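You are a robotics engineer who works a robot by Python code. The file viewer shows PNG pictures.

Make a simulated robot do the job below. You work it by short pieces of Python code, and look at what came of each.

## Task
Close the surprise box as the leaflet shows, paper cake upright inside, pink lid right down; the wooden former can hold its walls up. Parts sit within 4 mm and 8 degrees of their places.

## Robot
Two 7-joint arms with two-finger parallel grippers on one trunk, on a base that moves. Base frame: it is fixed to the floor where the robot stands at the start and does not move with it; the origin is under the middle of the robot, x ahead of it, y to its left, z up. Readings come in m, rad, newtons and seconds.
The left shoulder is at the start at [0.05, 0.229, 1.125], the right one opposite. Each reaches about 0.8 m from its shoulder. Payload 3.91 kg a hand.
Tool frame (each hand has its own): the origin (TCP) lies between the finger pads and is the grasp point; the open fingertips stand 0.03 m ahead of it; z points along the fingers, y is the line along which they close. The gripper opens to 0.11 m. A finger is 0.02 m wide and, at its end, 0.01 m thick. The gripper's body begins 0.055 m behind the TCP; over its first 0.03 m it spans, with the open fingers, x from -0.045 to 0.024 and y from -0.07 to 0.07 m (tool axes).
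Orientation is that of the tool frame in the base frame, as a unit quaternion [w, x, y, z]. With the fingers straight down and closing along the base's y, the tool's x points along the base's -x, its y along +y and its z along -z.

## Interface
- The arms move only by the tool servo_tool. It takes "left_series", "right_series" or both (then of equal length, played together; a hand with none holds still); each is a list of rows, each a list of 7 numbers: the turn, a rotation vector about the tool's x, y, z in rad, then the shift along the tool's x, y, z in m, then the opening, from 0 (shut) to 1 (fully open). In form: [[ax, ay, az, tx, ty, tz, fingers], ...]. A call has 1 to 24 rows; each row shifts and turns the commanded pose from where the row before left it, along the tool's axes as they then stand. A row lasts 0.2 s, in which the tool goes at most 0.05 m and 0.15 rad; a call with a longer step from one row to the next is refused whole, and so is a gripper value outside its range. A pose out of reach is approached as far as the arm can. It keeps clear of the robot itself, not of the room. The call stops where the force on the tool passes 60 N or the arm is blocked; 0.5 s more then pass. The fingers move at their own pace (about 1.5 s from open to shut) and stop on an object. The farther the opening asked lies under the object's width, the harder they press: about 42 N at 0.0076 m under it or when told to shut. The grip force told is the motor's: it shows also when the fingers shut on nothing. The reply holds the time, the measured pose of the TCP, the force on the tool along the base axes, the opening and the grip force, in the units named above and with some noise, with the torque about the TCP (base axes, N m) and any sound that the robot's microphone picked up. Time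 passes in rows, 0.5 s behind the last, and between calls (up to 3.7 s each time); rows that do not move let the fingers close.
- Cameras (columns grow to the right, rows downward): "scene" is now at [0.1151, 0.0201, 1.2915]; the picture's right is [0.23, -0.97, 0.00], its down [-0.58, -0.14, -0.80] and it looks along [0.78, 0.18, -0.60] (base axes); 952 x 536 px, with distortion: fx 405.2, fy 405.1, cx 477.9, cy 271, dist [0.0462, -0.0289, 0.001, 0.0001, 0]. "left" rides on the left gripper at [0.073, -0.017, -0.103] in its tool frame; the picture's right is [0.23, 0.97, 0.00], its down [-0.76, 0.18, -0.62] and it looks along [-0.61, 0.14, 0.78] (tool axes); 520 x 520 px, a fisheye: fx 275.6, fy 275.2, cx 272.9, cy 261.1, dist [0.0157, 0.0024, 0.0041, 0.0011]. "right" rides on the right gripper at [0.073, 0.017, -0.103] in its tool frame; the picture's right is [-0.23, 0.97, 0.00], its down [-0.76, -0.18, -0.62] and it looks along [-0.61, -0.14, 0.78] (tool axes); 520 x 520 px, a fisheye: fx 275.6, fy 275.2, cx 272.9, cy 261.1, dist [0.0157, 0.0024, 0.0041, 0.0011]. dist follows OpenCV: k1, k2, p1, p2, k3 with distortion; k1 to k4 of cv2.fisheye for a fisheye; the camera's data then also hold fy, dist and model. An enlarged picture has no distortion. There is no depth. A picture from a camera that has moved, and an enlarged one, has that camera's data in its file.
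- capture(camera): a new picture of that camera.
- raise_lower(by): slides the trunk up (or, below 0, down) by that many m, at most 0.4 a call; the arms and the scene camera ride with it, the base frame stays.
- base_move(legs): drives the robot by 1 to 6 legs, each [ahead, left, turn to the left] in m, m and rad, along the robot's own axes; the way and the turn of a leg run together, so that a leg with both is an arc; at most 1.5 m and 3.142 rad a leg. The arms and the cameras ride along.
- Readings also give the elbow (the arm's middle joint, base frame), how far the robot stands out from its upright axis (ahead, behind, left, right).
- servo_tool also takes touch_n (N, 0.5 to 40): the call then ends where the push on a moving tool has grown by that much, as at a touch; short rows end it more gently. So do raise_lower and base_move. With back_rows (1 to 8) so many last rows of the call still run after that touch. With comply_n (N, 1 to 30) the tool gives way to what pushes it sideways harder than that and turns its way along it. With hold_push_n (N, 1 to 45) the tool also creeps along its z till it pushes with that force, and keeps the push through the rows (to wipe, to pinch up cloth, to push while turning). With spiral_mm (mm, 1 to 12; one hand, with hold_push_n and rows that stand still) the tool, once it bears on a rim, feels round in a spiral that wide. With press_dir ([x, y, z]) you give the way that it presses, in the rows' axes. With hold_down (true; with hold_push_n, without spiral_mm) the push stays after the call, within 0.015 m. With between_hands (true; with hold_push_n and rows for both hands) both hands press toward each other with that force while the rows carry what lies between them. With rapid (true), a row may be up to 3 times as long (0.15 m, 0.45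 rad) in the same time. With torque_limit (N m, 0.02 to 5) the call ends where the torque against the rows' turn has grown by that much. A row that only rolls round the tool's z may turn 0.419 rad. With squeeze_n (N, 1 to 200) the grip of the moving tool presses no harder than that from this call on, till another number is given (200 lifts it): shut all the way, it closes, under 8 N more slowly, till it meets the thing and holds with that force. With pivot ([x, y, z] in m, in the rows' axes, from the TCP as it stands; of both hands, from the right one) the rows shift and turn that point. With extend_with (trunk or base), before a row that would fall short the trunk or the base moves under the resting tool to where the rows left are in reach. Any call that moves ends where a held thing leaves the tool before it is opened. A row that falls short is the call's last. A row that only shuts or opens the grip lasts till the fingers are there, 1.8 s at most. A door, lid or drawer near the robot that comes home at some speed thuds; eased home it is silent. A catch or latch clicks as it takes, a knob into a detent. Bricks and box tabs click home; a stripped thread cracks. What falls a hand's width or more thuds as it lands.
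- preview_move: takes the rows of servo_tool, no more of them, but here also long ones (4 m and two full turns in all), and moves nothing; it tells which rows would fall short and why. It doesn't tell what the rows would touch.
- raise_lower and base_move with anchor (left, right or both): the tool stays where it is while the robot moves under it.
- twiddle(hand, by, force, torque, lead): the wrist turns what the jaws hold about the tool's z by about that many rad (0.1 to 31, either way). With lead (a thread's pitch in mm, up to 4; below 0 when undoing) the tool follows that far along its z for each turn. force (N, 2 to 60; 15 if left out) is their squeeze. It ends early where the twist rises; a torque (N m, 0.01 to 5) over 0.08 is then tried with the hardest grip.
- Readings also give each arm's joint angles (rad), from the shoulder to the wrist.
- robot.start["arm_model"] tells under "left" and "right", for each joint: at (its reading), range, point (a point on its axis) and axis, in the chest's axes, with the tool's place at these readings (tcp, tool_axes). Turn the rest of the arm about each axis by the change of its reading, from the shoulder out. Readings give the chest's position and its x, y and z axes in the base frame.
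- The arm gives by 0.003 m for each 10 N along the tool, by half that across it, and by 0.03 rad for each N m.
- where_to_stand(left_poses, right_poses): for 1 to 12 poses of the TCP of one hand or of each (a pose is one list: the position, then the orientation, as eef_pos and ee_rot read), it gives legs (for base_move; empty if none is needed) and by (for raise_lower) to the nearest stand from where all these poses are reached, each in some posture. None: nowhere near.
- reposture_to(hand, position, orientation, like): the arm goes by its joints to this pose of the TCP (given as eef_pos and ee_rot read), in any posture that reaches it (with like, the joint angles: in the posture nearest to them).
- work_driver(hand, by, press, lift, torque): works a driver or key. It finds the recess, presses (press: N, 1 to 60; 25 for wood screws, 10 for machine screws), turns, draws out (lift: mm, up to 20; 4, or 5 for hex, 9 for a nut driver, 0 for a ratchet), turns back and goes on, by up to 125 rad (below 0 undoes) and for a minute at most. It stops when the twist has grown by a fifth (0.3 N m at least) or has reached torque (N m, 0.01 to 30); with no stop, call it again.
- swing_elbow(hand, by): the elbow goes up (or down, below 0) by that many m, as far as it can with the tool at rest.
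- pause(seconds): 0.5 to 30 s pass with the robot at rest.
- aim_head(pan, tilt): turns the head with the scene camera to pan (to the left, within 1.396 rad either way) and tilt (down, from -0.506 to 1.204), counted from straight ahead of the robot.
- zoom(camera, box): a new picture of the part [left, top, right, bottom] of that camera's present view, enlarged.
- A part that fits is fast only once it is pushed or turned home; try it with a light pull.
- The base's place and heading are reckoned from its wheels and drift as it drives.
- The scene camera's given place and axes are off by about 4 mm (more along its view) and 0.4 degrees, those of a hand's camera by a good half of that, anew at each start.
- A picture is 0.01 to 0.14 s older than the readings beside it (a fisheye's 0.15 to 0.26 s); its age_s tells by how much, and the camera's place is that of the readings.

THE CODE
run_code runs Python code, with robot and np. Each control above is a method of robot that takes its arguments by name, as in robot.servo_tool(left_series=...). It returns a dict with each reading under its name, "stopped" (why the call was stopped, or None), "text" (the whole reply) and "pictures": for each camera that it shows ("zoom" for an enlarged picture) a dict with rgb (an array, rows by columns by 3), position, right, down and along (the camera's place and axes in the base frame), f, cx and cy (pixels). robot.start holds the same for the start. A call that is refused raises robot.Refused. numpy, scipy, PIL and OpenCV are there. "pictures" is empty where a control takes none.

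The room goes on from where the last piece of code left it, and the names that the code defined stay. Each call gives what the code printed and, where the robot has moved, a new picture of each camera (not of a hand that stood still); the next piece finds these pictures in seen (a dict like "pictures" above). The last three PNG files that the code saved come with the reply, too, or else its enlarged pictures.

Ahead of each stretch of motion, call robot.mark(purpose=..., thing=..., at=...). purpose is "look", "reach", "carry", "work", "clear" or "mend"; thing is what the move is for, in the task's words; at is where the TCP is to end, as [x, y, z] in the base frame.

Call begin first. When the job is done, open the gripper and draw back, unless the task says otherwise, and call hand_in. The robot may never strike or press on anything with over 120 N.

Request:
begin()

```text
The code runs in /workdir/runs/start0.
time: 0.0
left_eef_pos: [0.525, 0.2577, 1.0414]
left_ee_rot: [0.0, 0.0, 1.0, 0.001]
left_contact_force: [-0.6, 1.0, -0.1]
left_ft_torque: [-0.02, 0.0, -0.01]
left_width: 0.11
left_finger_force: 0.1
left_joint angles: [1.477, 0.696, -1.068, 1.421, 1.422, -1.995, 0.675]
left_elbow: [0.2985, 0.4143, 1.1084]
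right_eef_pos: [0.3951, -0.1331, 1.0423]
right_ee_rot: [0.0, 0.0, 1.0, 0.0]
right_contact_force: [0.1, 1.1, -1.1]
right_ft_torque: [-0.02, -0.03, 0.0]
right_width: 0.1102
right_finger_force: 0.1
right_joint angles: [1.478, 0.62, -1.096, 1.957, -1.48, 1.99, -1.803]
right_elbow: [0.3137, -0.3939, 1.1105]
trunk travel left (down, up): [-0.345, 0.158]
robot x, y, heading: [-0.0025, -0.0007, 0.001]
stands out: [0.574, 0.295, 0.487, 0.463]
chest position: [-0.0005, -0.0002, 1.1249]
chest axes: [[1.0, 0.0, 0.0], [0.0, 1.0, 0.0], [0.0, 0.0, 1.0]]
head pan, tilt: [0.23, 0.641]
at 0 s; pictures: scene, right, left
```

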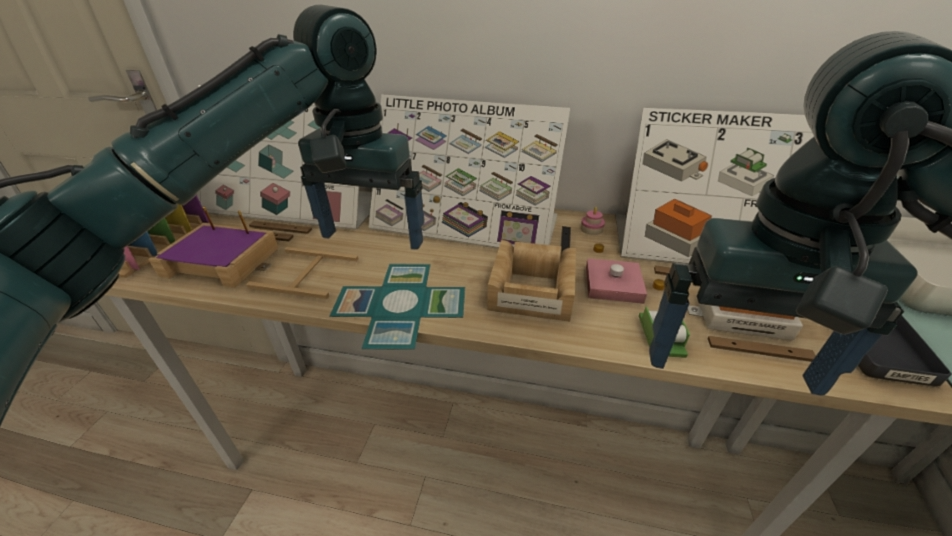

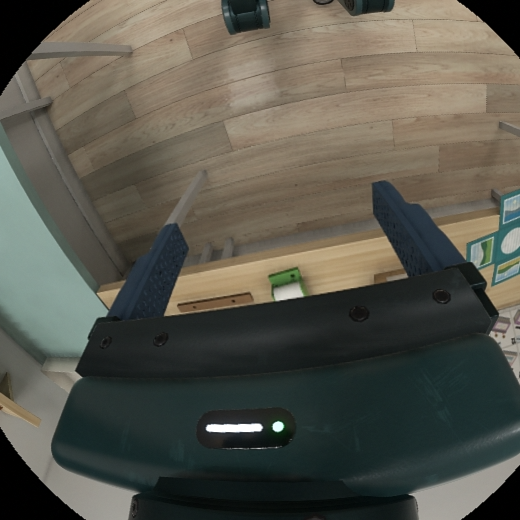

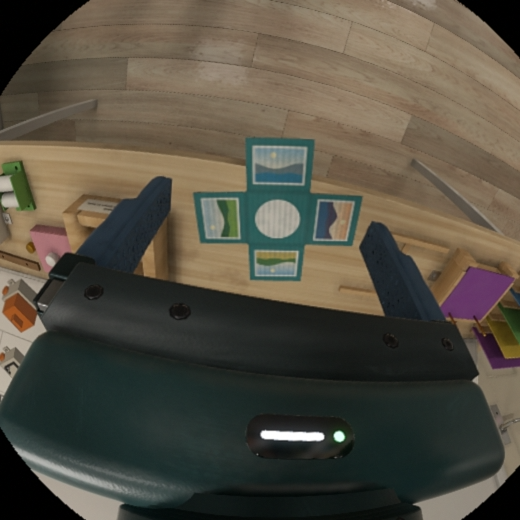

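```python
from PIL import Image
import cv2
def z(cam,box,name):
    r=robot.zoom(camera=cam,box=box)
    p=r['pictures']['zoom']
    Image.fromarray(p['rgb']).save(name)
    return p
p=z('scene',[190,100,380,240],'a.png')
print({k:v for k,v in p.items() if k!='rgb'},p['rgb'].shape)
p=z('scene',[470,190,670,330],'b.png')
p=z('scene',[320,240,480,360],'c.png')
print(robot.start.keys())
print(robot.start['pictures']['scene'].keys())
```

```text
{'position': array([0.1151, 0.0201, 1.2915]), 'right': array([ 0.2285, -0.9736,  0.    ]), 'down': array([-0.582 , -0.1366, -0.8016]), 'along': array([ 0.7804,  0.1831, -0.5978]), 'f': 1564.3, 'cx': 1210.7, 'cy': 655.2, 'age_s': 0.017} (537, 952, 3)
dict_keys(['stopped', 'text', 'time', 'left_eef_pos', 'left_ee_rot', 'left_contact_force', 'left_ft_torque', 'left_width', 'left_finger_force', 'left_joint angles', 'left_elbow', 'right_eef_pos', 'right_ee_rot', 'right_contact_force', 'right_ft_torque', 'right_width', 'right_finger_force', 'right_joint angles', 'right_elbow', 'trunk travel left (down, up)', 'robot x, y, heading', 'stands out', 'chest position', 'chest axes', 'head pan, tilt', 'pictures', 'arm_model'])
dict_keys(['position', 'right', 'down', 'along', 'f', 'cx', 'cy', 'fy', 'dist', 'model', 'age_s', 'rgb'])
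at 0 s; pictures: a.png, b.png, c.png
```

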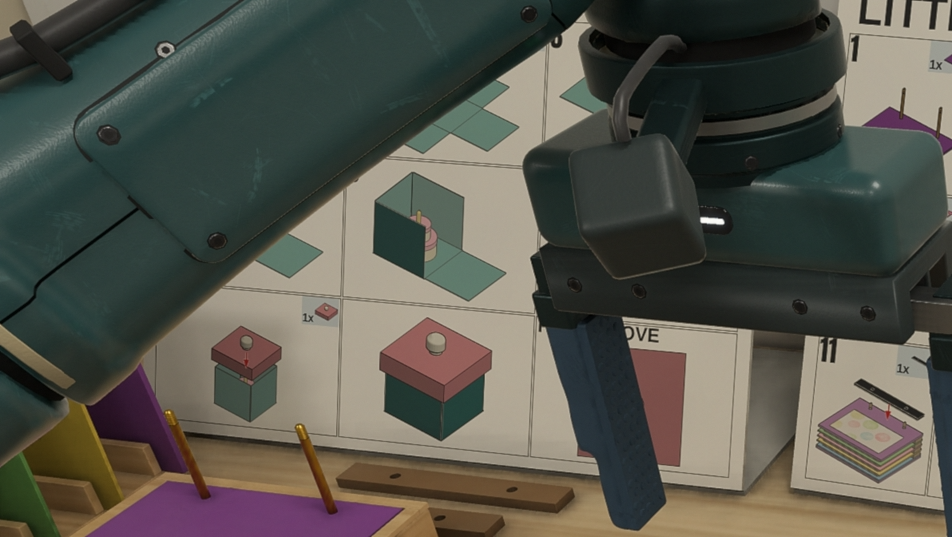

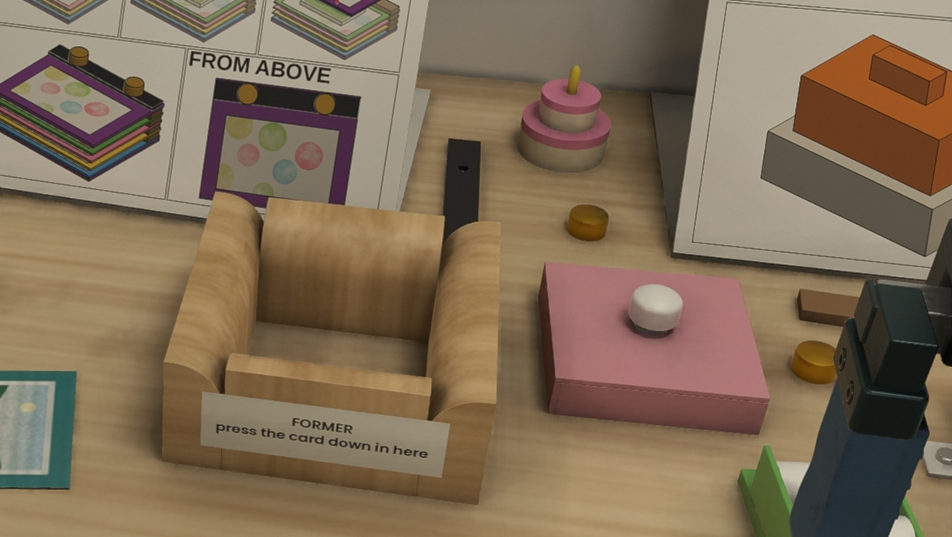

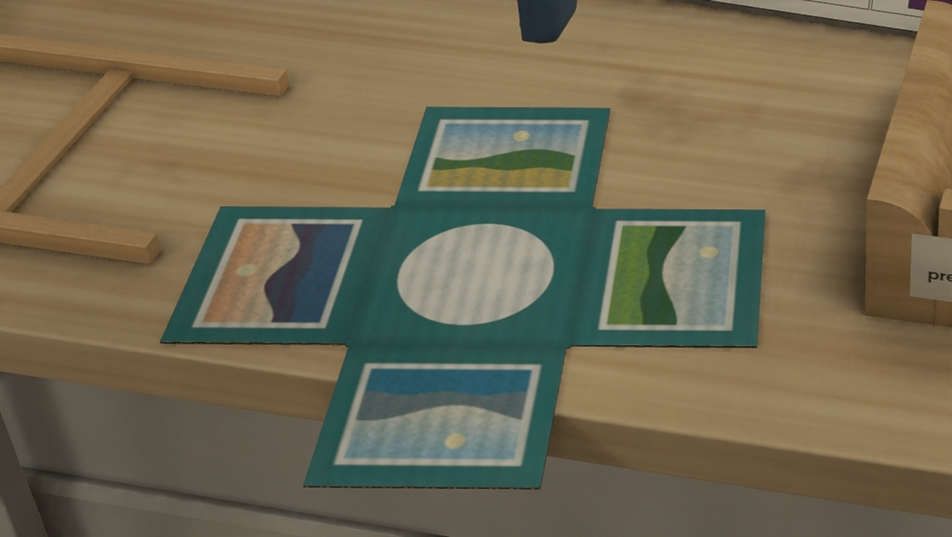

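```python
from scipy.spatial.transform import Rotation as Rot
def ray(p,u,v):
    f=p['f']; fy=p.get('fy',f)
    if 'dist' in p and p.get('dist') is not None:
        K=np.array([[f,0,p['cx']],[0,fy,p['cy']],[0,0,1.]])
        pt=np.array([[[u,v]]],float)
        if 'fish' in str(p.get('model')):
            x,y=cv2.fisheye.undistortPoints(pt,K,np.array(p['dist'],float))[0,0]
        else:
            x,y=cv2.undistortPoints(pt,K,np.array(p['dist'],float))[0,0]
    else:
        x=(u-p['cx'])/f; y=(v-p['cy'])/fy
    d=np.array(p['along'])+x*np.array(p['right'])+y*np.array(p['down'])
    return np.array(p['position'],float), d/np.linalg.norm(d)
def onz(p,u,v,z):
    o,d=ray(p,u,v); return o+d*(z-o[2])/d[2]
def tri(*obs):
    A=np.zeros((3,3));b=np.zeros(3);R=[]
    for p,u,v in obs:
        o,d=ray(p,u,v);M=np.eye(3)-np.outer(d,d);A+=M;b+=M@o;R.append((o,M))
    X=np.linalg.solve(A,b)
    return X,[round(float(np.linalg.norm(M@(X-o))),4) for o,M in R]
def proj(p,X):
    X=np.atleast_2d(np.array(X,float))-np.array(p['position'])
    c=np.stack([X@np.array(p['right']),X@np.array(p['down']),X@np.array(p['along'])],1)
    f=p['f']; fy=p.get('fy',f)
    K=np.array([[f,0,p['cx']],[0,fy,p['cy']],[0,0,1.]])
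    if p.get('dist') is not None:
        if 'fish' in str(p.get('model')):
            return cv2.fisheye.projectPoints(c[None],np.zeros(3),np.zeros(3),K,np.array(p['dist'],float))[0][0]
        return cv2.projectPoints(c,np.zeros(3),np.zeros(3),K,np.array(p['dist'],float))[0][:,0]
    return np.stack([c[:,0]/c[:,2]*f+p['cx'],c[:,1]/c[:,2]*fy+p['cy']],1)
np.set_printoptions(precision=4,suppress=True)
S_card=z('scene',[320,240,480,360],'c.png')
S_form=z('scene',[470,190,670,330],'b.png')
L_card=z('left',[180,120,380,300],'a.png')
L_form=z('left',[10,160,190,320],'b.png')
R_form=z('right',[340,160,520,320],'c.png')
print(L_card['rgb'].shape, robot.start['pictures']['left'].get('model'),robot.start['pictures']['scene'].get('model'))
print({k:v for k,v in L_card.items() if k!='rgb'})
print(robot.start['arm_model'])
```

```text
(520, 520, 3) fisheye radial
{'position': array([0.4532, 0.2419, 1.1444]), 'right': array([-0.2281,  0.9737, -0.0003]), 'down': array([0.7615, 0.1787, 0.6231]), 'along': array([ 0.6067,  0.1419, -0.7822]), 'f': 624.7, 'cx': 239.4, 'cy': 398.0, 'age_s': 0.24}
{'left': {'at': [1.47655, 0.69639, -1.06744, 1.4214, 1.42244, -1.99526, 0.67492], 'range': [[-1.15192, 2.96706], [-0.40143, 2.56563], [-2.56563, 2.56563], [0.03491, 2.51327], [-2.86234, 2.86234], [-2.00713, 2.00713], [-3.00197, 3.00197]], 'point': [[0.05, 0.1646, 0.0], [0.05, 0.229, 0.0], [0.121, 0.2887, -0.0067], [0.2988, 0.4144, -0.0138], [0.3805, 0.3745, 0.023], [0.5257, 0.2584, 0.107], [0.5257, 0.2584, 0.052]], 'axis': [[0.0, -1.0, 0.0], [0.0941, 0.0, 0.9956], [-0.7637, -0.6415, 0.0722], [0.2256, -0.37, -0.9012], [-0.7117, 0.5691, -0.4118], [-0.6246, -0.781, 0.0002], [0.0001, 0.0002, 1.0]], 'slides': [False, False, False, False, False, False, False], 'tcp': [0.5256, 0.2584, -0.083], 'tool_axes':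 [[-1.0, -0.0003, 0.0001], [-0.0003, 1.0, -0.0002], [-0.0001, -0.0002, -1.0]]}, 'right': {'at': [1.47794, 0.61924, -1.09572, 1.95686, -1.47934, 1.98898, -1.80293], 'range': [[-1.15192, 2.96706], [-0.40143, 2.56563], [-2.56563, 2.56563], [0.03491, 2.51327], [-2.86234, 2.86234], [-2.00713, 2.00713], [-3.00197, 3.00197]], 'point': [[0.05, -0.1646, 0.0], [0.05, -0.229, 0.0], [0.1254, -0.283, -0.007], [0.3125, -0.3944, -0.0152], [0.3519, -0.3144, 0.0254], [0.3947, -0.1329, 0.1082], [0.3947, -0.1329, 0.0532]], 'axis': [[0.0, -1.0, 0.0], [-0.0927, 0.0, -0.9957], [0.8108, -0.5804, -0.0755], [-0.1819, -0.3725, 0.91], [0.2101, 0.8894, 0.406], [-0.9732, 0.2299, 0.0], [0.0, 0.0, -1.0]], 'slides': [False, False, False, False, False, False, False], 'tcp': [0.3947, -0.1329, -0.0818], 'tool_axes': [[-1.0, -0.0001, 0.0], [-0.0001, 1.0, 0.0], [0.0, 0.0, -1.0]]}}
at 0 s; pictures: a.png, b.png, c.png
```

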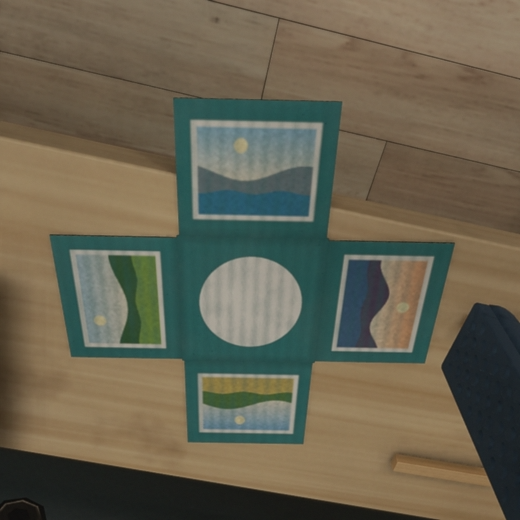

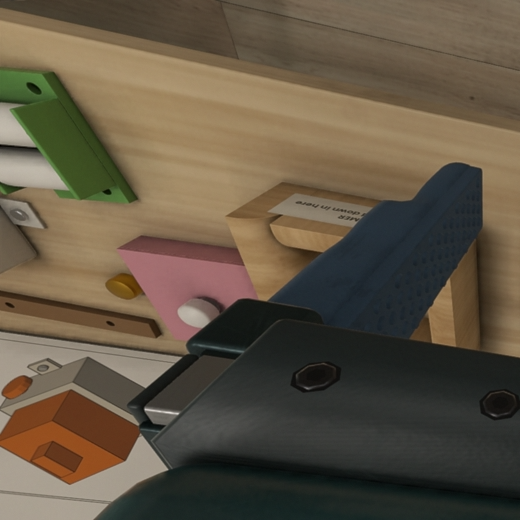

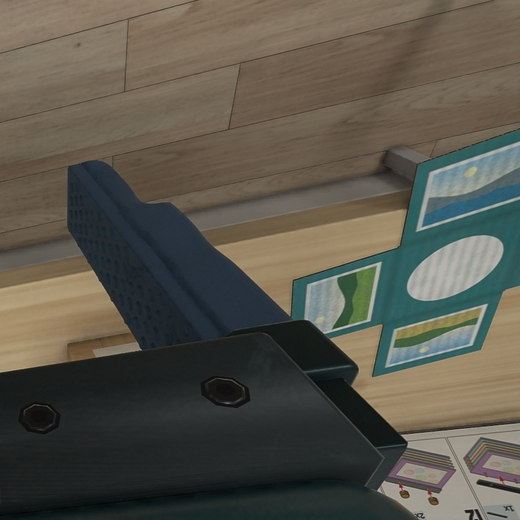

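```python
pts={'farL':((427,107),(304,444),(481,350)),'farR':((610,108),(189,442),(373,376)),'iFL':((394,207),(312,362),(502,291)),'iFR':((594,208),(184,359),(383,324)),
'LF':((221,206),(426,363),None),'LN':((160,343),(454,242),None),'RF':((765,210),(71,357),None),'RN':((758,347),(50,234),(293,280)),
'iNL':((347,345),(328,240),None),'iNR':((566,347),(178,237),(400,246)),'nL':((304,487),(342,101),None),'nR':((541,488),(174,98),(417,163))}
C0={}
for k,(a,b,c) in pts.items():
    obs=[(S_card,*a),(L_card,*b)]
    X,e=tri(*obs); C0[k]=X
    s=''
    if c: s=tri(*obs,(R_form,*c))
    print(k,X,e,s)
```

```text
farL [0.7727 0.3714 0.7747] [0.0017, 0.0017] (array([0.751 , 0.3614, 0.7979]), [0.006, 0.0023, 0.0039])
farR [0.7833 0.2803 0.7826] [0.0023, 0.0023] (array([0.7683, 0.277 , 0.7979]), [0.0051, 0.0026, 0.0028])
iFL [0.6921 0.3525 0.7784] [0.0015, 0.0015] (array([0.6788, 0.3457, 0.7966]), [0.0057, 0.0019, 0.004])
iFR [0.7064 0.2624 0.7837] [0.0015, 0.0015] (array([0.6957, 0.2601, 0.7978]), [0.0052, 0.0017, 0.0037])
LF [0.6776 0.4328 0.7749] [0.0003, 0.0003] 
LN [0.5847 0.4094 0.78  ] [0.0002, 0.0002] 
RF [0.7182 0.1862 0.7883] [0.0024, 0.0024] 
RN [0.6317 0.1672 0.7877] [0.0011, 0.0011] (array([0.6261, 0.1682, 0.7978]), [0.0048, 0.0015, 0.0036])
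iNL [0.6006 0.3331 0.7809] [0.0005, 0.0005] 
iNR [0.6169 0.2432 0.7851] [0.0017, 0.0017] (array([0.6101, 0.2421, 0.7975]), [0.0052, 0.0022, 0.0036])
nL [0.5226 0.3142 0.784 ] [0.0002, 0.0002] 
nR [0.5408 0.2269 0.7861] [0.0003, 0.0003] (array([0.5372, 0.2267, 0.7965]), [0.0049, 0.0013, 0.0039])
at 0 s; pictures: none, as the robot has not moved
```

```python
for k,(a,b,c) in pts.items():
    print(k,onz(S_card,*a,0.798),onz(L_card,*b,0.798),onz(R_form,*c,0.798) if c else '', tri((L_card,*b),(R_form,*c)) if c else '')
S_f=z('scene',[480,235,590,325],'a.png')
S_l=z('scene',[575,245,660,310],'b.png')
S_c=z('scene',[565,195,625,260],'c.png')
```

```text
farL [0.7415 0.3564 0.798 ] [0.7539 0.3622 0.798 ] [0.7566 0.367  0.798 ] (array([0.7505, 0.3606, 0.8025]), [0.0004, 0.0004])
farR [0.7602 0.2732 0.798 ] [0.7717 0.2775 0.798 ] [0.7719 0.2811 0.798 ] (array([0.768 , 0.2772, 0.8015]), [0.0004, 0.0004])
iFL [0.669  0.3408 0.798 ] [0.6803 0.3455 0.798 ] [0.6827 0.3497 0.798 ] (array([0.678 , 0.3443, 0.802 ]), [0.0003, 0.0003])
iFR [0.6881 0.2562 0.798 ] [0.6976 0.2606 0.798 ] [0.7003 0.2648 0.798 ] (array([0.6953, 0.2603, 0.802 ]), [0.0004, 0.0004])
LF [0.6525 0.414  0.798 ] [0.6634 0.4211 0.798 ]  
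LN [0.5682 0.3955 0.798 ] [0.5781 0.4014 0.798 ]  
RF [0.7037 0.1838 0.798 ] [0.7134 0.1862 0.798 ]  
RN [0.62   0.1648 0.798 ] [0.6275 0.1686 0.798 ] [0.6296 0.1723 0.798 ] (array([0.626 , 0.1692, 0.8016]), [0.0003, 0.0003])
iNL [0.584 0.323 0.798] [0.5939 0.3284 0.798 ]  
iNR [0.6027 0.2385 0.798 ] [0.6122 0.242  0.798 ] [0.6132 0.2465 0.798 ] (array([0.61  , 0.242 , 0.8023]), [0.0003, 0.0003])
nL [0.5115 0.3059 0.798 ] [0.5198 0.3116 0.798 ]  
nR [0.5306 0.2222 0.798 ] [0.538  0.2272 0.798 ] [0.5396 0.2303 0.798 ] (array([0.5375, 0.2273, 0.801 ]), [0.0002, 0.0002])
at 0 s; pictures: a.png, b.png, c.png
```

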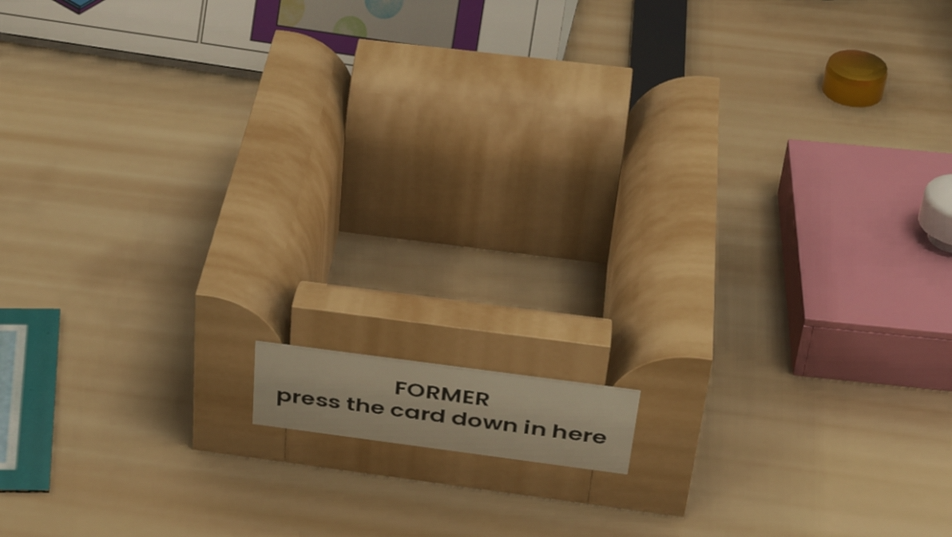

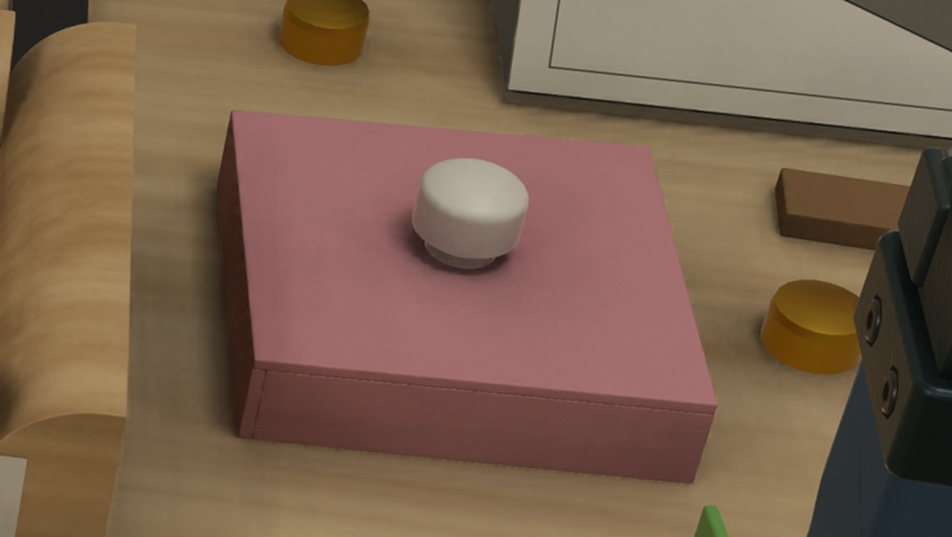

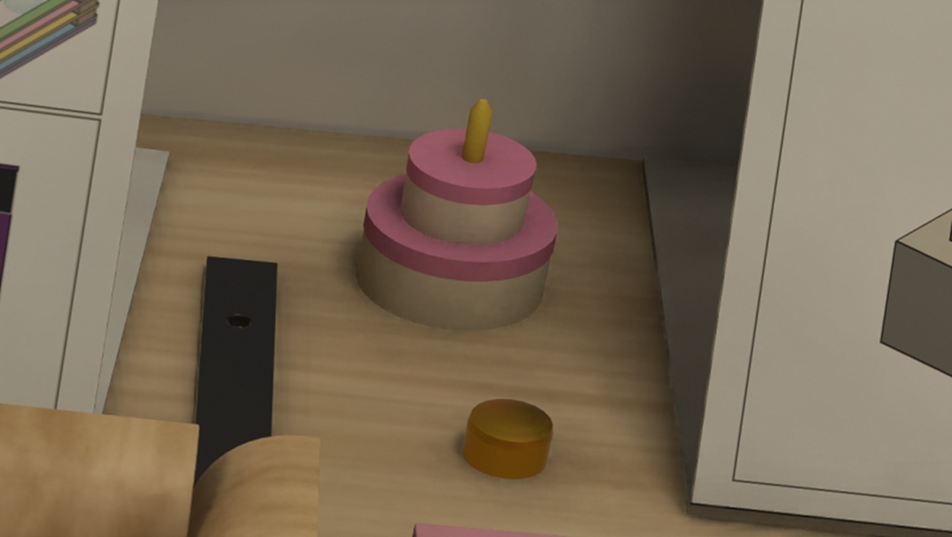

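```python
from scipy.optimize import least_squares
ZT=0.800
W={k:onz(L_card,*b,0.8015) for k,(a,b,c) in pts.items()}
def corr(p,x):
    q=dict(p);R=Rot.from_rotvec(x[:3]).as_matrix()
    for k in('right','down','along'): q[k]=R@np.array(p[k])
    q['position']=np.array(p['position'])+x[3:6]
    return q
def res(x):
    q=corr(S_card,x)
    r=[(proj(q,W[k])[0]-np.array(pts[k][0]))/3 for k in pts]
    return np.concatenate(r+[x[:3]/0.007,x[3:]/0.004])
xs=least_squares(res,np.zeros(6)).x;print(xs,res(xs).round(1))
f=corr(S_f,xs);l=corr(S_l,xs);c=corr(S_c,xs)
def height(p,u,v,xy):
    o,d=ray(p,u,v);t=((np.array(xy[:2])-o[:2])@d[:2])/(d[:2]@d[:2]);return o+t*d
a=onz(f,193,447,ZT);b=onz(f,685,515,ZT);print('former front',a,b,np.linalg.norm(a-b),np.degrees(np.arctan2(*(a-b)[:2])))
print('top',height(f,197,294,a),height(f,712,359,b))
a2=onz(f,286,460,ZT);b2=onz(f,588,501,ZT);print('inner',a2,b2,np.linalg.norm(a2-b2),height(f,292,308,a2),height(f,611,347,b2))
print('inner far bottom',onz(f,340,232,ZT),onz(f,608,262,ZT))
for zz in (0.855,0.86,0.865):
    print(zz,onz(f,276,31,zz),onz(f,719,78,zz),onz(f,359,40,zz),onz(f,631,68,zz))
a=onz(l,240,437,ZT);b=onz(l,694,483,ZT);print('lid',a,b,np.linalg.norm(a-b));h=height(l,255,361,a);print(h,height(l,716,405,b))
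print([onz(l,*q,h[2]) for q in[(255,361),(716,405),(650,148),(232,111)]])
print('cake',onz(c,452,328,ZT),onz(c,357,268,ZT),onz(c,546,283,ZT))
for k in W: print(k,W[k])
```

```text
[ 0.0057 -0.0039 -0.0043  0.0036  0.0031  0.001 ] [-0.1 -0.  -0.1  0.1  0.7 -0.1 -0.4  0.3 -0.3  0.2  0.6  0.   0.5  0.1
 -0.7  0.3  0.2 -0.3  0.7 -0.4 -0.2 -0.3 -0.8 -0.1  0.8 -0.6 -0.6  0.9
  0.8  0.3]
former front [0.6567 0.1317 0.8   ] [ 0.6593 -0.0152  0.8   ] 0.14695276054198447 -0.9926311468534734
top [0.6569 0.1311 0.8592] [ 0.6593 -0.015   0.8594]
inner [0.6572 0.1031 0.8   ] [0.659 0.013 0.8  ] 0.09018613899996951 [0.6571 0.1033 0.8586] [0.659  0.0128 0.859 ]
inner far bottom [0.7742 0.1054 0.8   ] [0.7772 0.0155 0.8   ]
0.855 [0.809  0.1355 0.855 ] [ 0.812  -0.0122  0.855 ] [0.8095 0.1071 0.855 ] [0.8118 0.0164 0.855 ]
0.86 [0.8011 0.1342 0.86  ] [ 0.8041 -0.0118  0.86  ] [0.8016 0.1061 0.86  ] [0.8039 0.0165 0.86  ]
0.865 [0.7932 0.1329 0.865 ] [ 0.7962 -0.0114  0.865 ] [0.7937 0.1052 0.865 ] [0.796  0.0166 0.865 ]
lid [ 0.7311 -0.0456  0.8   ] [ 0.737  -0.1442  0.8   ] 0.09874230228002115
[ 0.7312 -0.0455  0.8221] [ 0.7372 -0.1437  0.8223]
[array([ 0.7312, -0.0455,  0.8221]), array([ 0.7375, -0.1438,  0.8221]), array([ 0.8359, -0.138 ,  0.8221]), array([ 0.83  , -0.0393,  0.8221])]
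cake [ 0.9643 -0.0509  0.8   ] [ 0.9923 -0.024   0.8   ] [ 0.9954 -0.077   0.8   ]
farL [0.7509 0.361  0.8015]
farR [0.7684 0.2772 0.8015]
iFL [0.678  0.3445 0.8015]
iFR [0.6952 0.2604 0.8015]
LF [0.6613 0.4193 0.8015]
LN [0.5768 0.3998 0.8015]
RF [0.7108 0.1868 0.8015]
RN [0.6258 0.1693 0.8015]
iNL [0.5925 0.3276 0.8015]
iNR [0.6106 0.242  0.8015]
nL [0.5191 0.3108 0.8015]
nR [0.5372 0.2274 0.8015]
at 0 s; pictures: none, as the robot has not moved
```

```python
sc=corr(S_card,xs)
print('edge scene',onz(sc,0,333,ZT),onz(sc,335,382,ZT),onz(sc,555,416,ZT),onz(sc,950,476,ZT))
print('edge left',onz(L_card,0,137,ZT),onz(L_card,176,175,ZT),onz(L_card,332,208,ZT),onz(L_card,519,248,ZT))
st=dict(robot.start)
def Q2R(q): return Rot.from_quat([q[1],q[2],q[3],q[0]])
def R2Q(R): q=R.as_quat(); return [q[3],q[0],q[1],q[2]]
def pose(h): return np.array(st[h+'_eef_pos']),Q2R(st[h+'_ee_rot'])
def fromzy(zv,yv):
    zv=np.array(zv,float);zv/=np.linalg.norm(zv);yv=np.array(yv,float);yv-=zv*(yv@zv);yv/=np.linalg.norm(yv)
    return Rot.from_matrix(np.stack([np.cross(yv,zv),yv,zv],1))
Rz=lambda d:Rot.from_euler('z',d,degrees=True)
Ry=lambda d:Rot.from_euler('y',d,degrees=True)
Rx=lambda d:Rot.from_euler('x',d,degrees=True)
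DOWN=fromzy([0,0,-1],[0,1,0])
def rel(p0,R0,p1,R1,g):
    return list((R0.inv()*R1).as_rotvec())+list(R0.inv().apply(np.array(p1)-p0))+[g]
def prev(h,wps):
    p,R=pose(h);rows=[]
    for p1,R1 in wps:
        rows.append([float(v) for v in rel(p,R,p1,R1,0.5)]);p,R=np.array(p1),R1
    r=robot.preview_move(**{h+'_series':rows});return r
for yv in ([0,0,1],[0,0,-1]):
    H=fromzy([1,0,0],yv)
    r=prev('left',[([0.46,0.255,0.801],Rz(12)*H),([0.53,0.269,0.801],Rz(12)*H),([0.53,0.269,0.9],Rz(12)*H),([0.615,0.058,0.87],Rz(1)*H)])
    print(yv,r['text'])
print(r.keys())
q=R2Q(DOWN)
print(robot.where_to_stand(right_poses=[[0.992,-0.051,0.85]+q,[0.992,-0.051,0.96]+q,[0.731,0.06,0.96]+q,[0.731,0.06,0.83]+q,[0.784,-0.092,0.85]+q])['text'])
```

```text
edge scene [0.5693 0.4673 0.8   ] [0.5729 0.324  0.8   ] [0.5742 0.2345 0.8   ] [0.577  0.0833 0.8   ]
edge left [0.5774 0.1408 0.8   ] [0.5759 0.2348 0.8   ] [0.5742 0.3241 0.8   ] [0.5721 0.4395 0.8   ]
[0, 0, 1] every row is in reach
[0, 0, -1] every row is in reach
dict_keys(['stopped', 'text', 'every row is in reach', 'pictures'])
legs: [[0.375, 0.0, 0.0], [0.0, 0.0, 0.524]]
by: 0.0
at 0 s; pictures: scene
```

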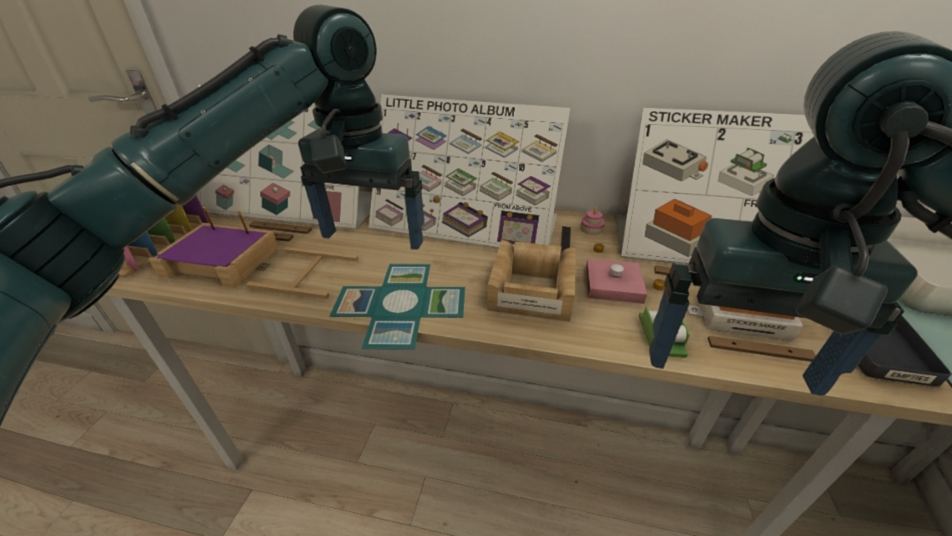

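```python
from scipy.spatial.transform import Slerp
from scipy.ndimage import gaussian_filter1d
GO={'left':1.0,'right':1.0}
def upd(r):
    for k,v in r.items():
        if k not in('pictures',): st[k]=v
def show(r,h):
    p,R=pose(h)
    print('t',r.get('time'),'stop',r['stopped'],h,p,'z',R.apply([0,0,1]).round(3),'y',R.apply([0,1,0]).round(3),'F',r[h+'_contact_force'],'T',r[h+'_ft_torque'],'w',r[h+'_width'],'gf',r[h+'_finger_force'], {k:v for k,v in r.items() if 'sound' in k or 'hear' in k})
def plan(h,wps,g=None,vl=0.04,va=0.13,n=None,smooth=0.06,start=None):
    p,R=start or pose(h)
    P=[p]+[np.array(w[0],float) for w in wps];Rs=[R]+[w[1] for w in wps]
    d=[max(np.linalg.norm(P[i+1]-P[i])/vl,(Rs[i].inv()*Rs[i+1]).magnitude()/va,1e-3) for i in range(len(wps))]
    s=np.concatenate([[0],np.cumsum(d)]);T=s[-1]
    if n is None: n=int(min(24,max(2,np.ceil(T)+2)))
    M=400;ss=np.linspace(0,T,M+1)
    PP=np.stack([np.interp(ss,s,[q[i] for q in P]) for i in range(3)],1)
    if len(wps)>1 and smooth:
        ext=np.concatenate([2*PP[0]-PP[:0:-1],PP,2*PP[-1]-PP[-2::-1]])
        PP=gaussian_filter1d(ext,smooth*M,axis=0)[M:2*M+1]
    sl=Slerp(s,Rot.concatenate(Rs))
    w=np.minimum(1,np.minimum(np.arange(1,n+1),np.arange(n,0,-1))/3.);u=np.clip(np.cumsum(w)/w.sum()*T,0,T)
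    g0=GO[h];g1=g0 if g is None else g
    rows=[]
    for i,t in enumerate(u):
        p1=np.array([np.interp(t,ss,PP[:,k]) for k in range(3)]);R1=sl(t)
        rows.append([float(v) for v in rel(p,R,p1,R1,g0+(g1-g0)*min(1,(i+1)/max(1,0.7*n)))]);p,R=p1,R1
    return rows
def go(h,wps,g=None,vl=0.04,va=0.13,n=None,smooth=0.06,**kw):
    rows=plan(h,wps,g,vl,va,n,smooth)
    pv=robot.preview_move(**{h+'_series':rows})
    if 'every row' not in pv['text']: print('NOT MOVED',pv['text']);return None
    r=robot.servo_tool(**{h+'_series':rows},**kw);upd(r);GO[h]=rows[-1][6];show(r,h);return r
def grip(h,g,**kw):
    r=robot.servo_tool(**{h+'_series':[[0,0,0,0,0,0,g]]},**kw);upd(r);GO[h]=g;show(r,h);return r
H=fromzy([1,0,0],[0,0,-1])
cc=(W['iFL']+W['iFR']+W['iNL']+W['iNR'])/4
dv=(W['farL']+W['farR']-W['nL']-W['nR'])/2;yaw=np.degrees(np.arctan2(dv[1],dv[0]));print(cc,yaw,np.linalg.norm(dv))
dv/=np.linalg.norm(dv);edge=(W['nL']+W['nR'])/2
pre=edge-0.05*dv
robot.mark(purpose='reach',thing='surprise box card',at=[float(v) for v in edge+0.005*dv])
r=go('left',[(pre+[-0.01,0,0.07],Slerp([0,1],Rot.concatenate([pose('left')[1],Rz(yaw)*H]))(0.8)),(pre,Rz(yaw)*H)],g=0.35)
print(pre, r['text'])
z('scene',[170,70,390,240],'a.png');
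```

```text
[0.6441 0.2936 0.8015] 12.181347970851926 0.23684540541622237
t 4.7 stop None left [0.4805 0.2585 0.8018] z [ 0.978  0.208 -0.008] y [-0.01   0.006 -1.   ] F [0.2, -0.1, 0.3] T [0.01, 0.02, 0.01] w 0.0389 gf 0.0 {}
[0.4793 0.2586 0.8015] time: 4.7
left_eef_pos: [0.4805, 0.2585, 0.8018]
left_ee_rot: [-0.549, 0.55, -0.449, 0.441]
left_contact_force: [0.2, -0.1, 0.3]
left_ft_torque: [0.01, 0.02, 0.01]
left_width: 0.0389
left_finger_force: 0.0
left_joint angles: [-0.246, -0.023, -0.012, 1.833, -1.485, -0.215, 3.023]
left_elbow: [-0.0052, 0.22, 0.8194]
right_eef_pos: [0.3951, -0.133, 1.0424]
right_ee_rot: [0.0, 0.0, 1.0, 0.0]
right_contact_force: [0.2, -0.1, -0.4]
right_ft_torque: [-0.02, 0.0, -0.02]
right_width: 0.1102
right_finger_force: 0.1
right_joint angles: [1.478, 0.62, -1.096, 1.957, -1.478, 1.99, -1.803]
right_elbow: [0.3138, -0.3956, 1.1095]
left joints allow a turn about the tool's z of: [6.283, 0.0]
trunk travel left (down, up): [-0.345, 0.158]
robot x, y, heading: [-0.0025, -0.0007, 0.001]
stands out: [0.512, 0.295, 0.295, 0.463]
chest position: [-0.0005, 0.0, 1.1247]
chest axes: [[1.0, 0.0001, 0.0], [-0.0001, 1.0, -0.0002], [0.0, 0.0002, 1.0]]
head pan, tilt: [0.23, 0.641]
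at 5 s; pictures: scene, left, a.png
```

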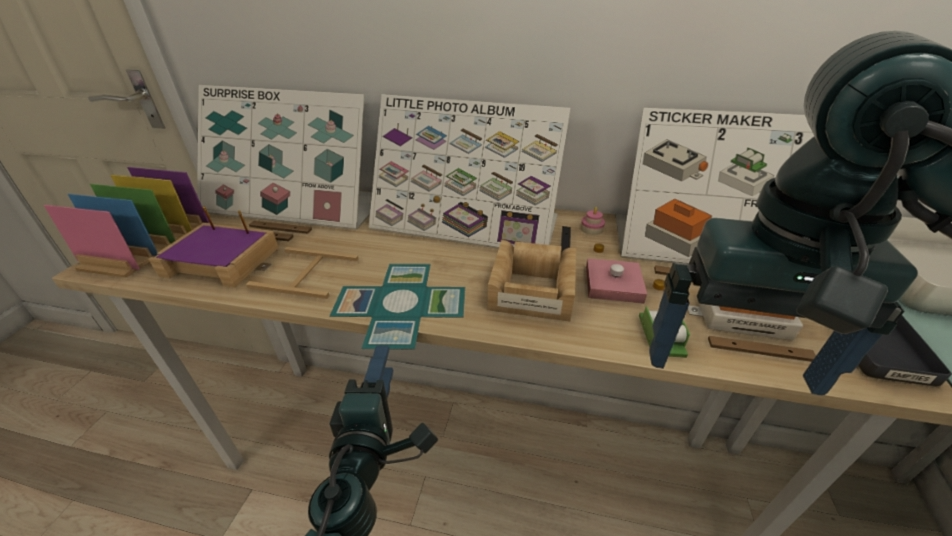

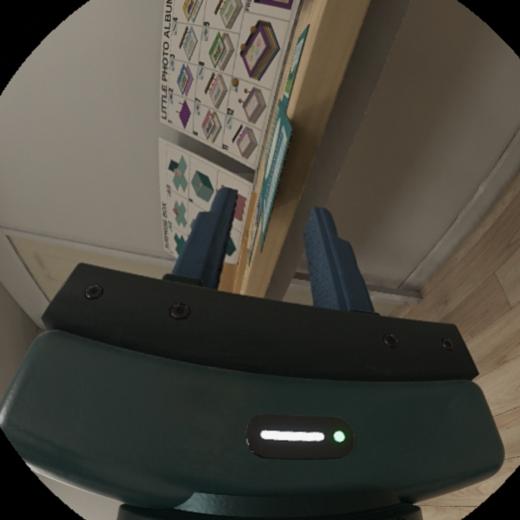

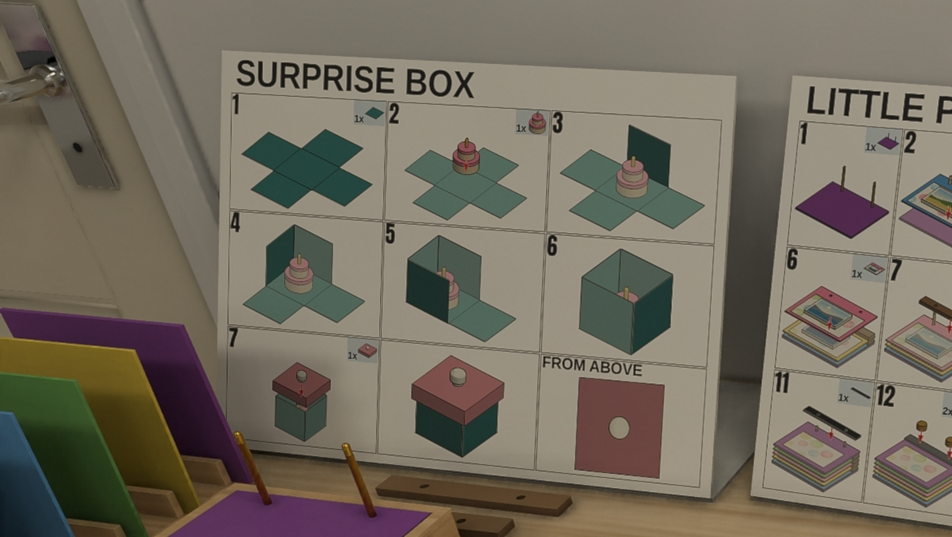

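```python
p1=z('left',[210,90,370,260],'a.png')
print(proj(p1,[W['nL'],W['nR'],W['iNR'],W['iNL']]))
z('scene',[245,98,345,150],'b.png');
z('scene',[195,168,355,228],'c.png');
```

```text
[[173.6253 510.1586]
 [255.7019 179.3439]
 [239.3711 112.2076]
 [178.5202 384.8941]]
at 5 s; pictures: a.png, b.png, c.png
```

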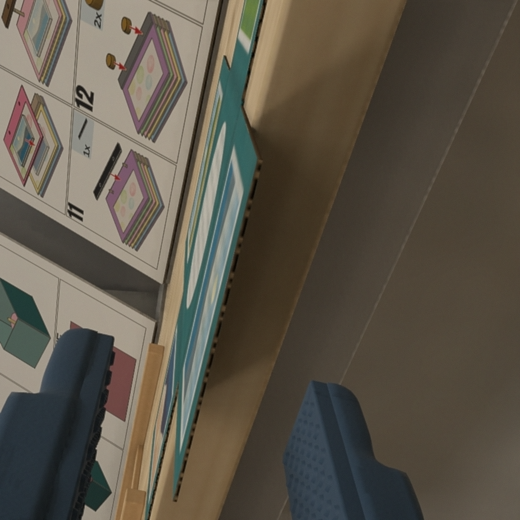

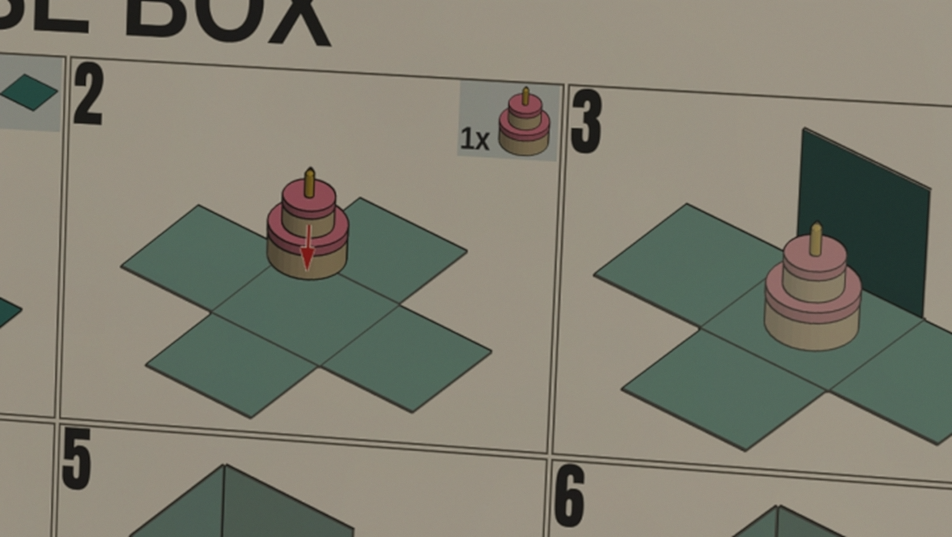

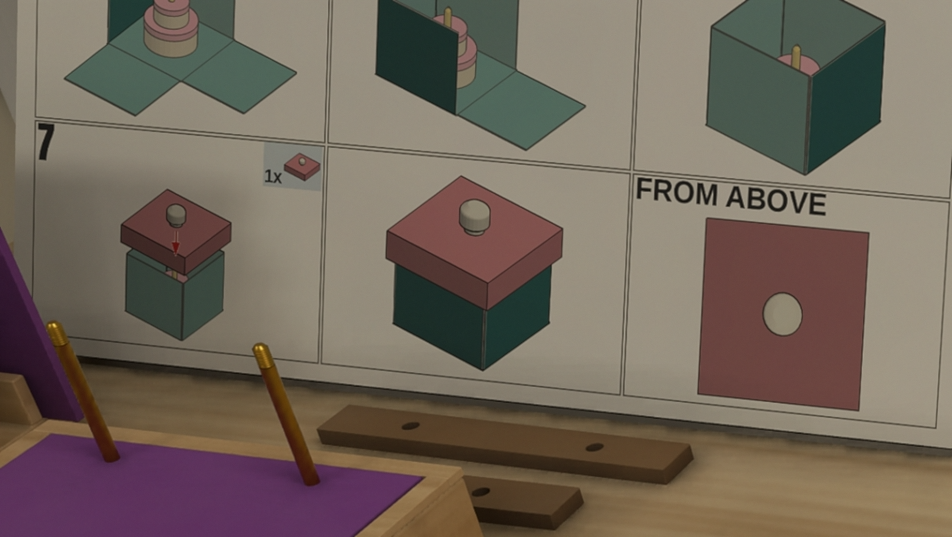

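```python
print(tri((p1,259,163),(L_card,174,98)),tri((p1,173,501),(L_card,342,101)),tri((p1,241,108),(L_card,178,237)))
FC=np.array([0.7312,0.0594,0.859]);FY=1.1
g1=edge+0.002*dv
pl=FC+Rz(FY).apply([-0.1165,0,0.002])
print(prev('left',[(g1,Rz(yaw)*H),(g1+[0,0,0.05],Rz(yaw)*H),(g1+[0,0,0.1],Rz(yaw)*H),((g1+pl)/2+[0,0,0.07],Rz(6)*H),(pl+[0,0,0.04],Rz(FY)*H),(pl,Rz(FY)*H)])['text'])
AM=robot.start['arm_model']
def fk(h,q,full=False):
    m=AM[h];R=np.eye(3);t=np.zeros(3);J=[]
    for i in range(7):
        a=R@np.array(m['axis'][i]);a/=np.linalg.norm(a);pt=R@np.array(m['point'][i])+t;J.append(pt)
        Ri=Rot.from_rotvec(a*(q[i]-m['at'][i])).as_matrix();R=Ri@R;t=Ri@(t-pt)+pt
    p=R@np.array(m['tcp'])+t;T=R@np.array(m['tool_axes']).T
    return (p,Rot.from_matrix(T),J) if full else (p,Rot.from_matrix(T))
def ik(h,p,R,q0,chest=None,head=0):
    chest=np.array(st['chest position'] if chest is None else chest);p=Rz(-head).apply(np.array(p)-chest);R=Rz(-head)*R
    lo,hi=np.array(AM[h]['range']).T;q0=np.clip(q0,lo+1e-3,hi-1e-3)
    def rs(q):
        a,b=fk(h,q);return np.concatenate([(a-p)*10,(b*R.inv()).as_rotvec()*2,0.01*(q-q0)])
    s=least_squares(rs,q0,bounds=(lo,hi));return s.x,np.linalg.norm(s.fun[:3])/10,np.linalg.norm(s.fun[3:6])/2
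q=np.array(st['left_joint angles']);print(fk('left',q)[0]+st['chest position'])
for p_,R_ in [(g1,Rz(yaw)*H),(g1+[0,0,0.05],Rz(yaw)*H),(g1+[0,0,0.1],Rz(yaw)*H),((g1+pl)/2+[0,0,0.07],Rz(6)*H),(pl+[0,0,0.04],Rz(FY)*H),(pl,Rz(FY)*H)]:
    q,e1,e2=ik('left',p_,R_,q);print(q,round(e1,4),round(e2,4))
```

```text
(array([0.5378, 0.226 , 0.8014]), [0.0015, 0.0015]) (array([0.5199, 0.3099, 0.8021]), [0.0012, 0.0012]) (array([0.611 , 0.2415, 0.8012]), [0.0005, 0.0005])
every row is in reach
[0.4797 0.2586 0.8027]
[-0.0819 -0.0368  0.0357  1.678  -1.4669 -0.1749  3.002 ] 0.0 0.0
[-0.0634  0.1774 -0.1414  1.838  -1.0065 -0.4324  2.7109] 0.0 0.0001
[-0.0123  0.2865 -0.2041  1.9738 -0.7808 -0.6039  2.5589] 0.0 0.0
[ 0.1534  0.104  -0.3655  1.7994 -0.8796 -0.5979  2.5236] 0.0 0.0
[ 0.3214 -0.1005 -0.4599  1.515  -1.0529 -0.567   2.6098] 0.0 0.0
[ 0.3046 -0.091  -0.4699  1.4075 -1.2481 -0.5225  2.84  ] 0.0 0.0
at 5 s; pictures: scene
```

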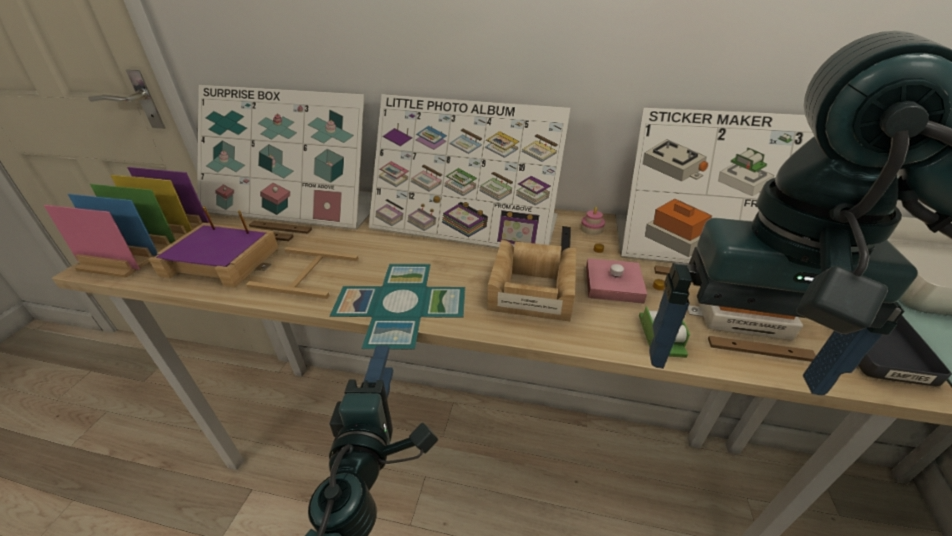

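```python
g1=edge+0.002*dv+[0.0003,-0.0005,0];g1[2]=0.8010
r=go('left',[(g1,Rz(yaw)*H)],g=0.2,vl=0.02)
r=grip('left',0.0,squeeze_n=20)
pg,Rg=pose('left')
robot.mark(purpose='carry',thing='surprise box card',at=[float(v) for v in pl])
r=go('left',[(g1+[0,0,0.095],Rz(yaw)*H)],vl=0.015)
S1=z('scene',[290,190,490,340],'a.png')
```

```text
t 6.3 stop None left [0.5301 0.2696 0.8032] z [ 0.979  0.205 -0.004] y [-0.004 -0.    -1.   ] F [0.3, 0.4, -0.4] T [0.05, -0.02, -0.01] w 0.0215 gf 0.1 {}
t 7.5 stop None left [0.53   0.2695 0.8031] z [ 0.979  0.205 -0.006] y [-0.006 -0.001 -1.   ] F [-1.1, 0.3, -0.4] T [-0.01, 0.01, 0.03] w 0.0003 gf 40.2 {}
t 9.8 stop None left [0.5299 0.2688 0.8965] z [0.978 0.207 0.004] y [ 0.004  0.002 -1.   ] F [0.3, -0.2, -0.2] T [0.02, 0.01, -0.01] w 0.0002 gf 39.8 {}
at 10 s; pictures: scene, left, a.png
```

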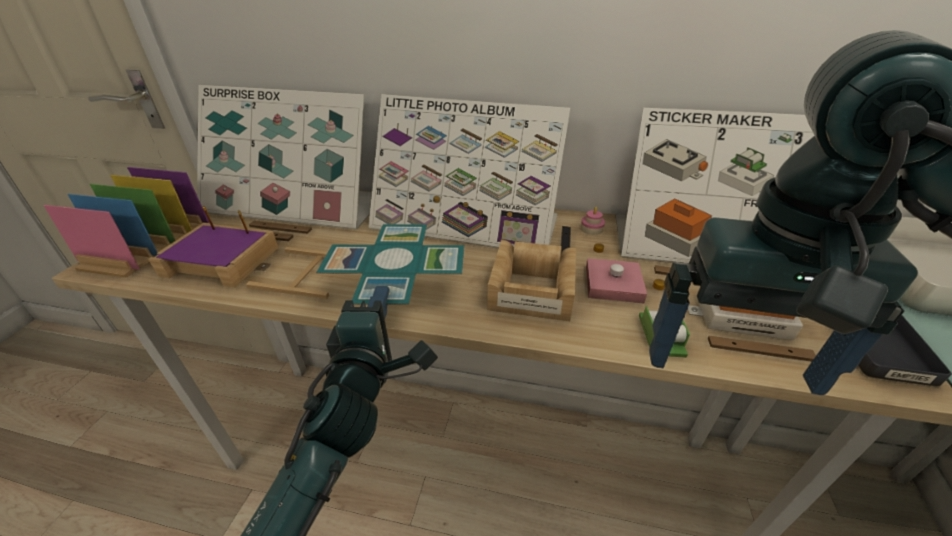

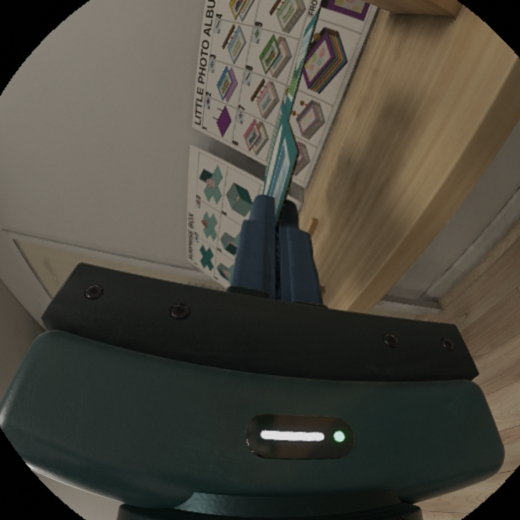

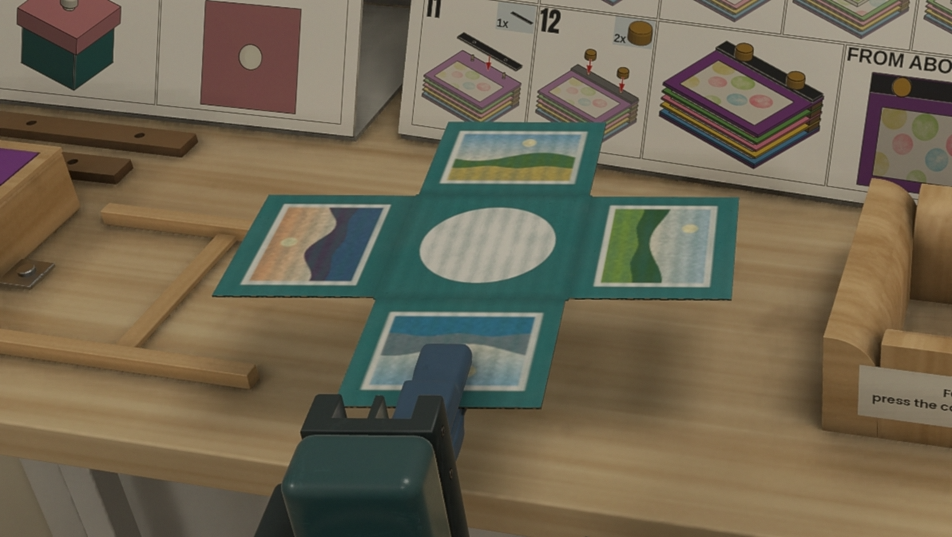

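```python
print(onz(L_form,227,216,0.859),onz(L_form,281,183,0.8),tri((L_form,227,216),(f,712,359)),tri((L_form,281,183),(f,685,515)))
print('lid',tri((L_form,118,249),(l,716,405)),tri((L_form,140,236),(l,694,483)))
print('R',onz(R_form,68,344,0.8),tri((R_form,68,344),(f,193,447)))
c_in=Rg.inv().apply(cc+[0.0005,-0.0007,0]-pg);print(c_in)
Rt=Rz(FY-0.3)*H
pl=FC-Rt.apply([c_in[0],0,c_in[2]]);pl[2]=0.863;print(pl)
r=go('left',[(pl+[0,0,0.035],Rt),(pl,Rt)],vl=0.025)
S2=z('scene',[455,215,615,325],'a.png')
L2=z('left',[180,0,420,240],'b.png')
```

```text
[ 0.6572 -0.0143  0.859 ] [ 0.6585 -0.0162  0.8   ] (array([ 0.6577, -0.0146,  0.8597]), [0.0009, 0.0009]) (array([ 0.6576, -0.0151,  0.8015]), [0.0, 0.0])
lid (array([ 0.736 , -0.1434,  0.8226]), [0.0005, 0.0005]) (array([ 0.7354, -0.1438,  0.8014]), [0.0001, 0.0001])
R [ 0.6585 -0.0123  0.8   ] (array([ 1.5892,  0.2954, -0.1007]), [0.0451, 0.0451])
[0.0006 0.0009 0.1169]
[0.6143 0.0583 0.863 ]
t 12.7 stop None left [0.6161 0.058  0.8649] z [1.    0.021 0.001] y [ 0.001 -0.005 -1.   ] F [1.1, -0.5, 0.2] T [-0.01, 0.03, 0.04] w 0.0002 gf 39.1 {}
at 13 s; pictures: scene, left, a.png, b.png
```

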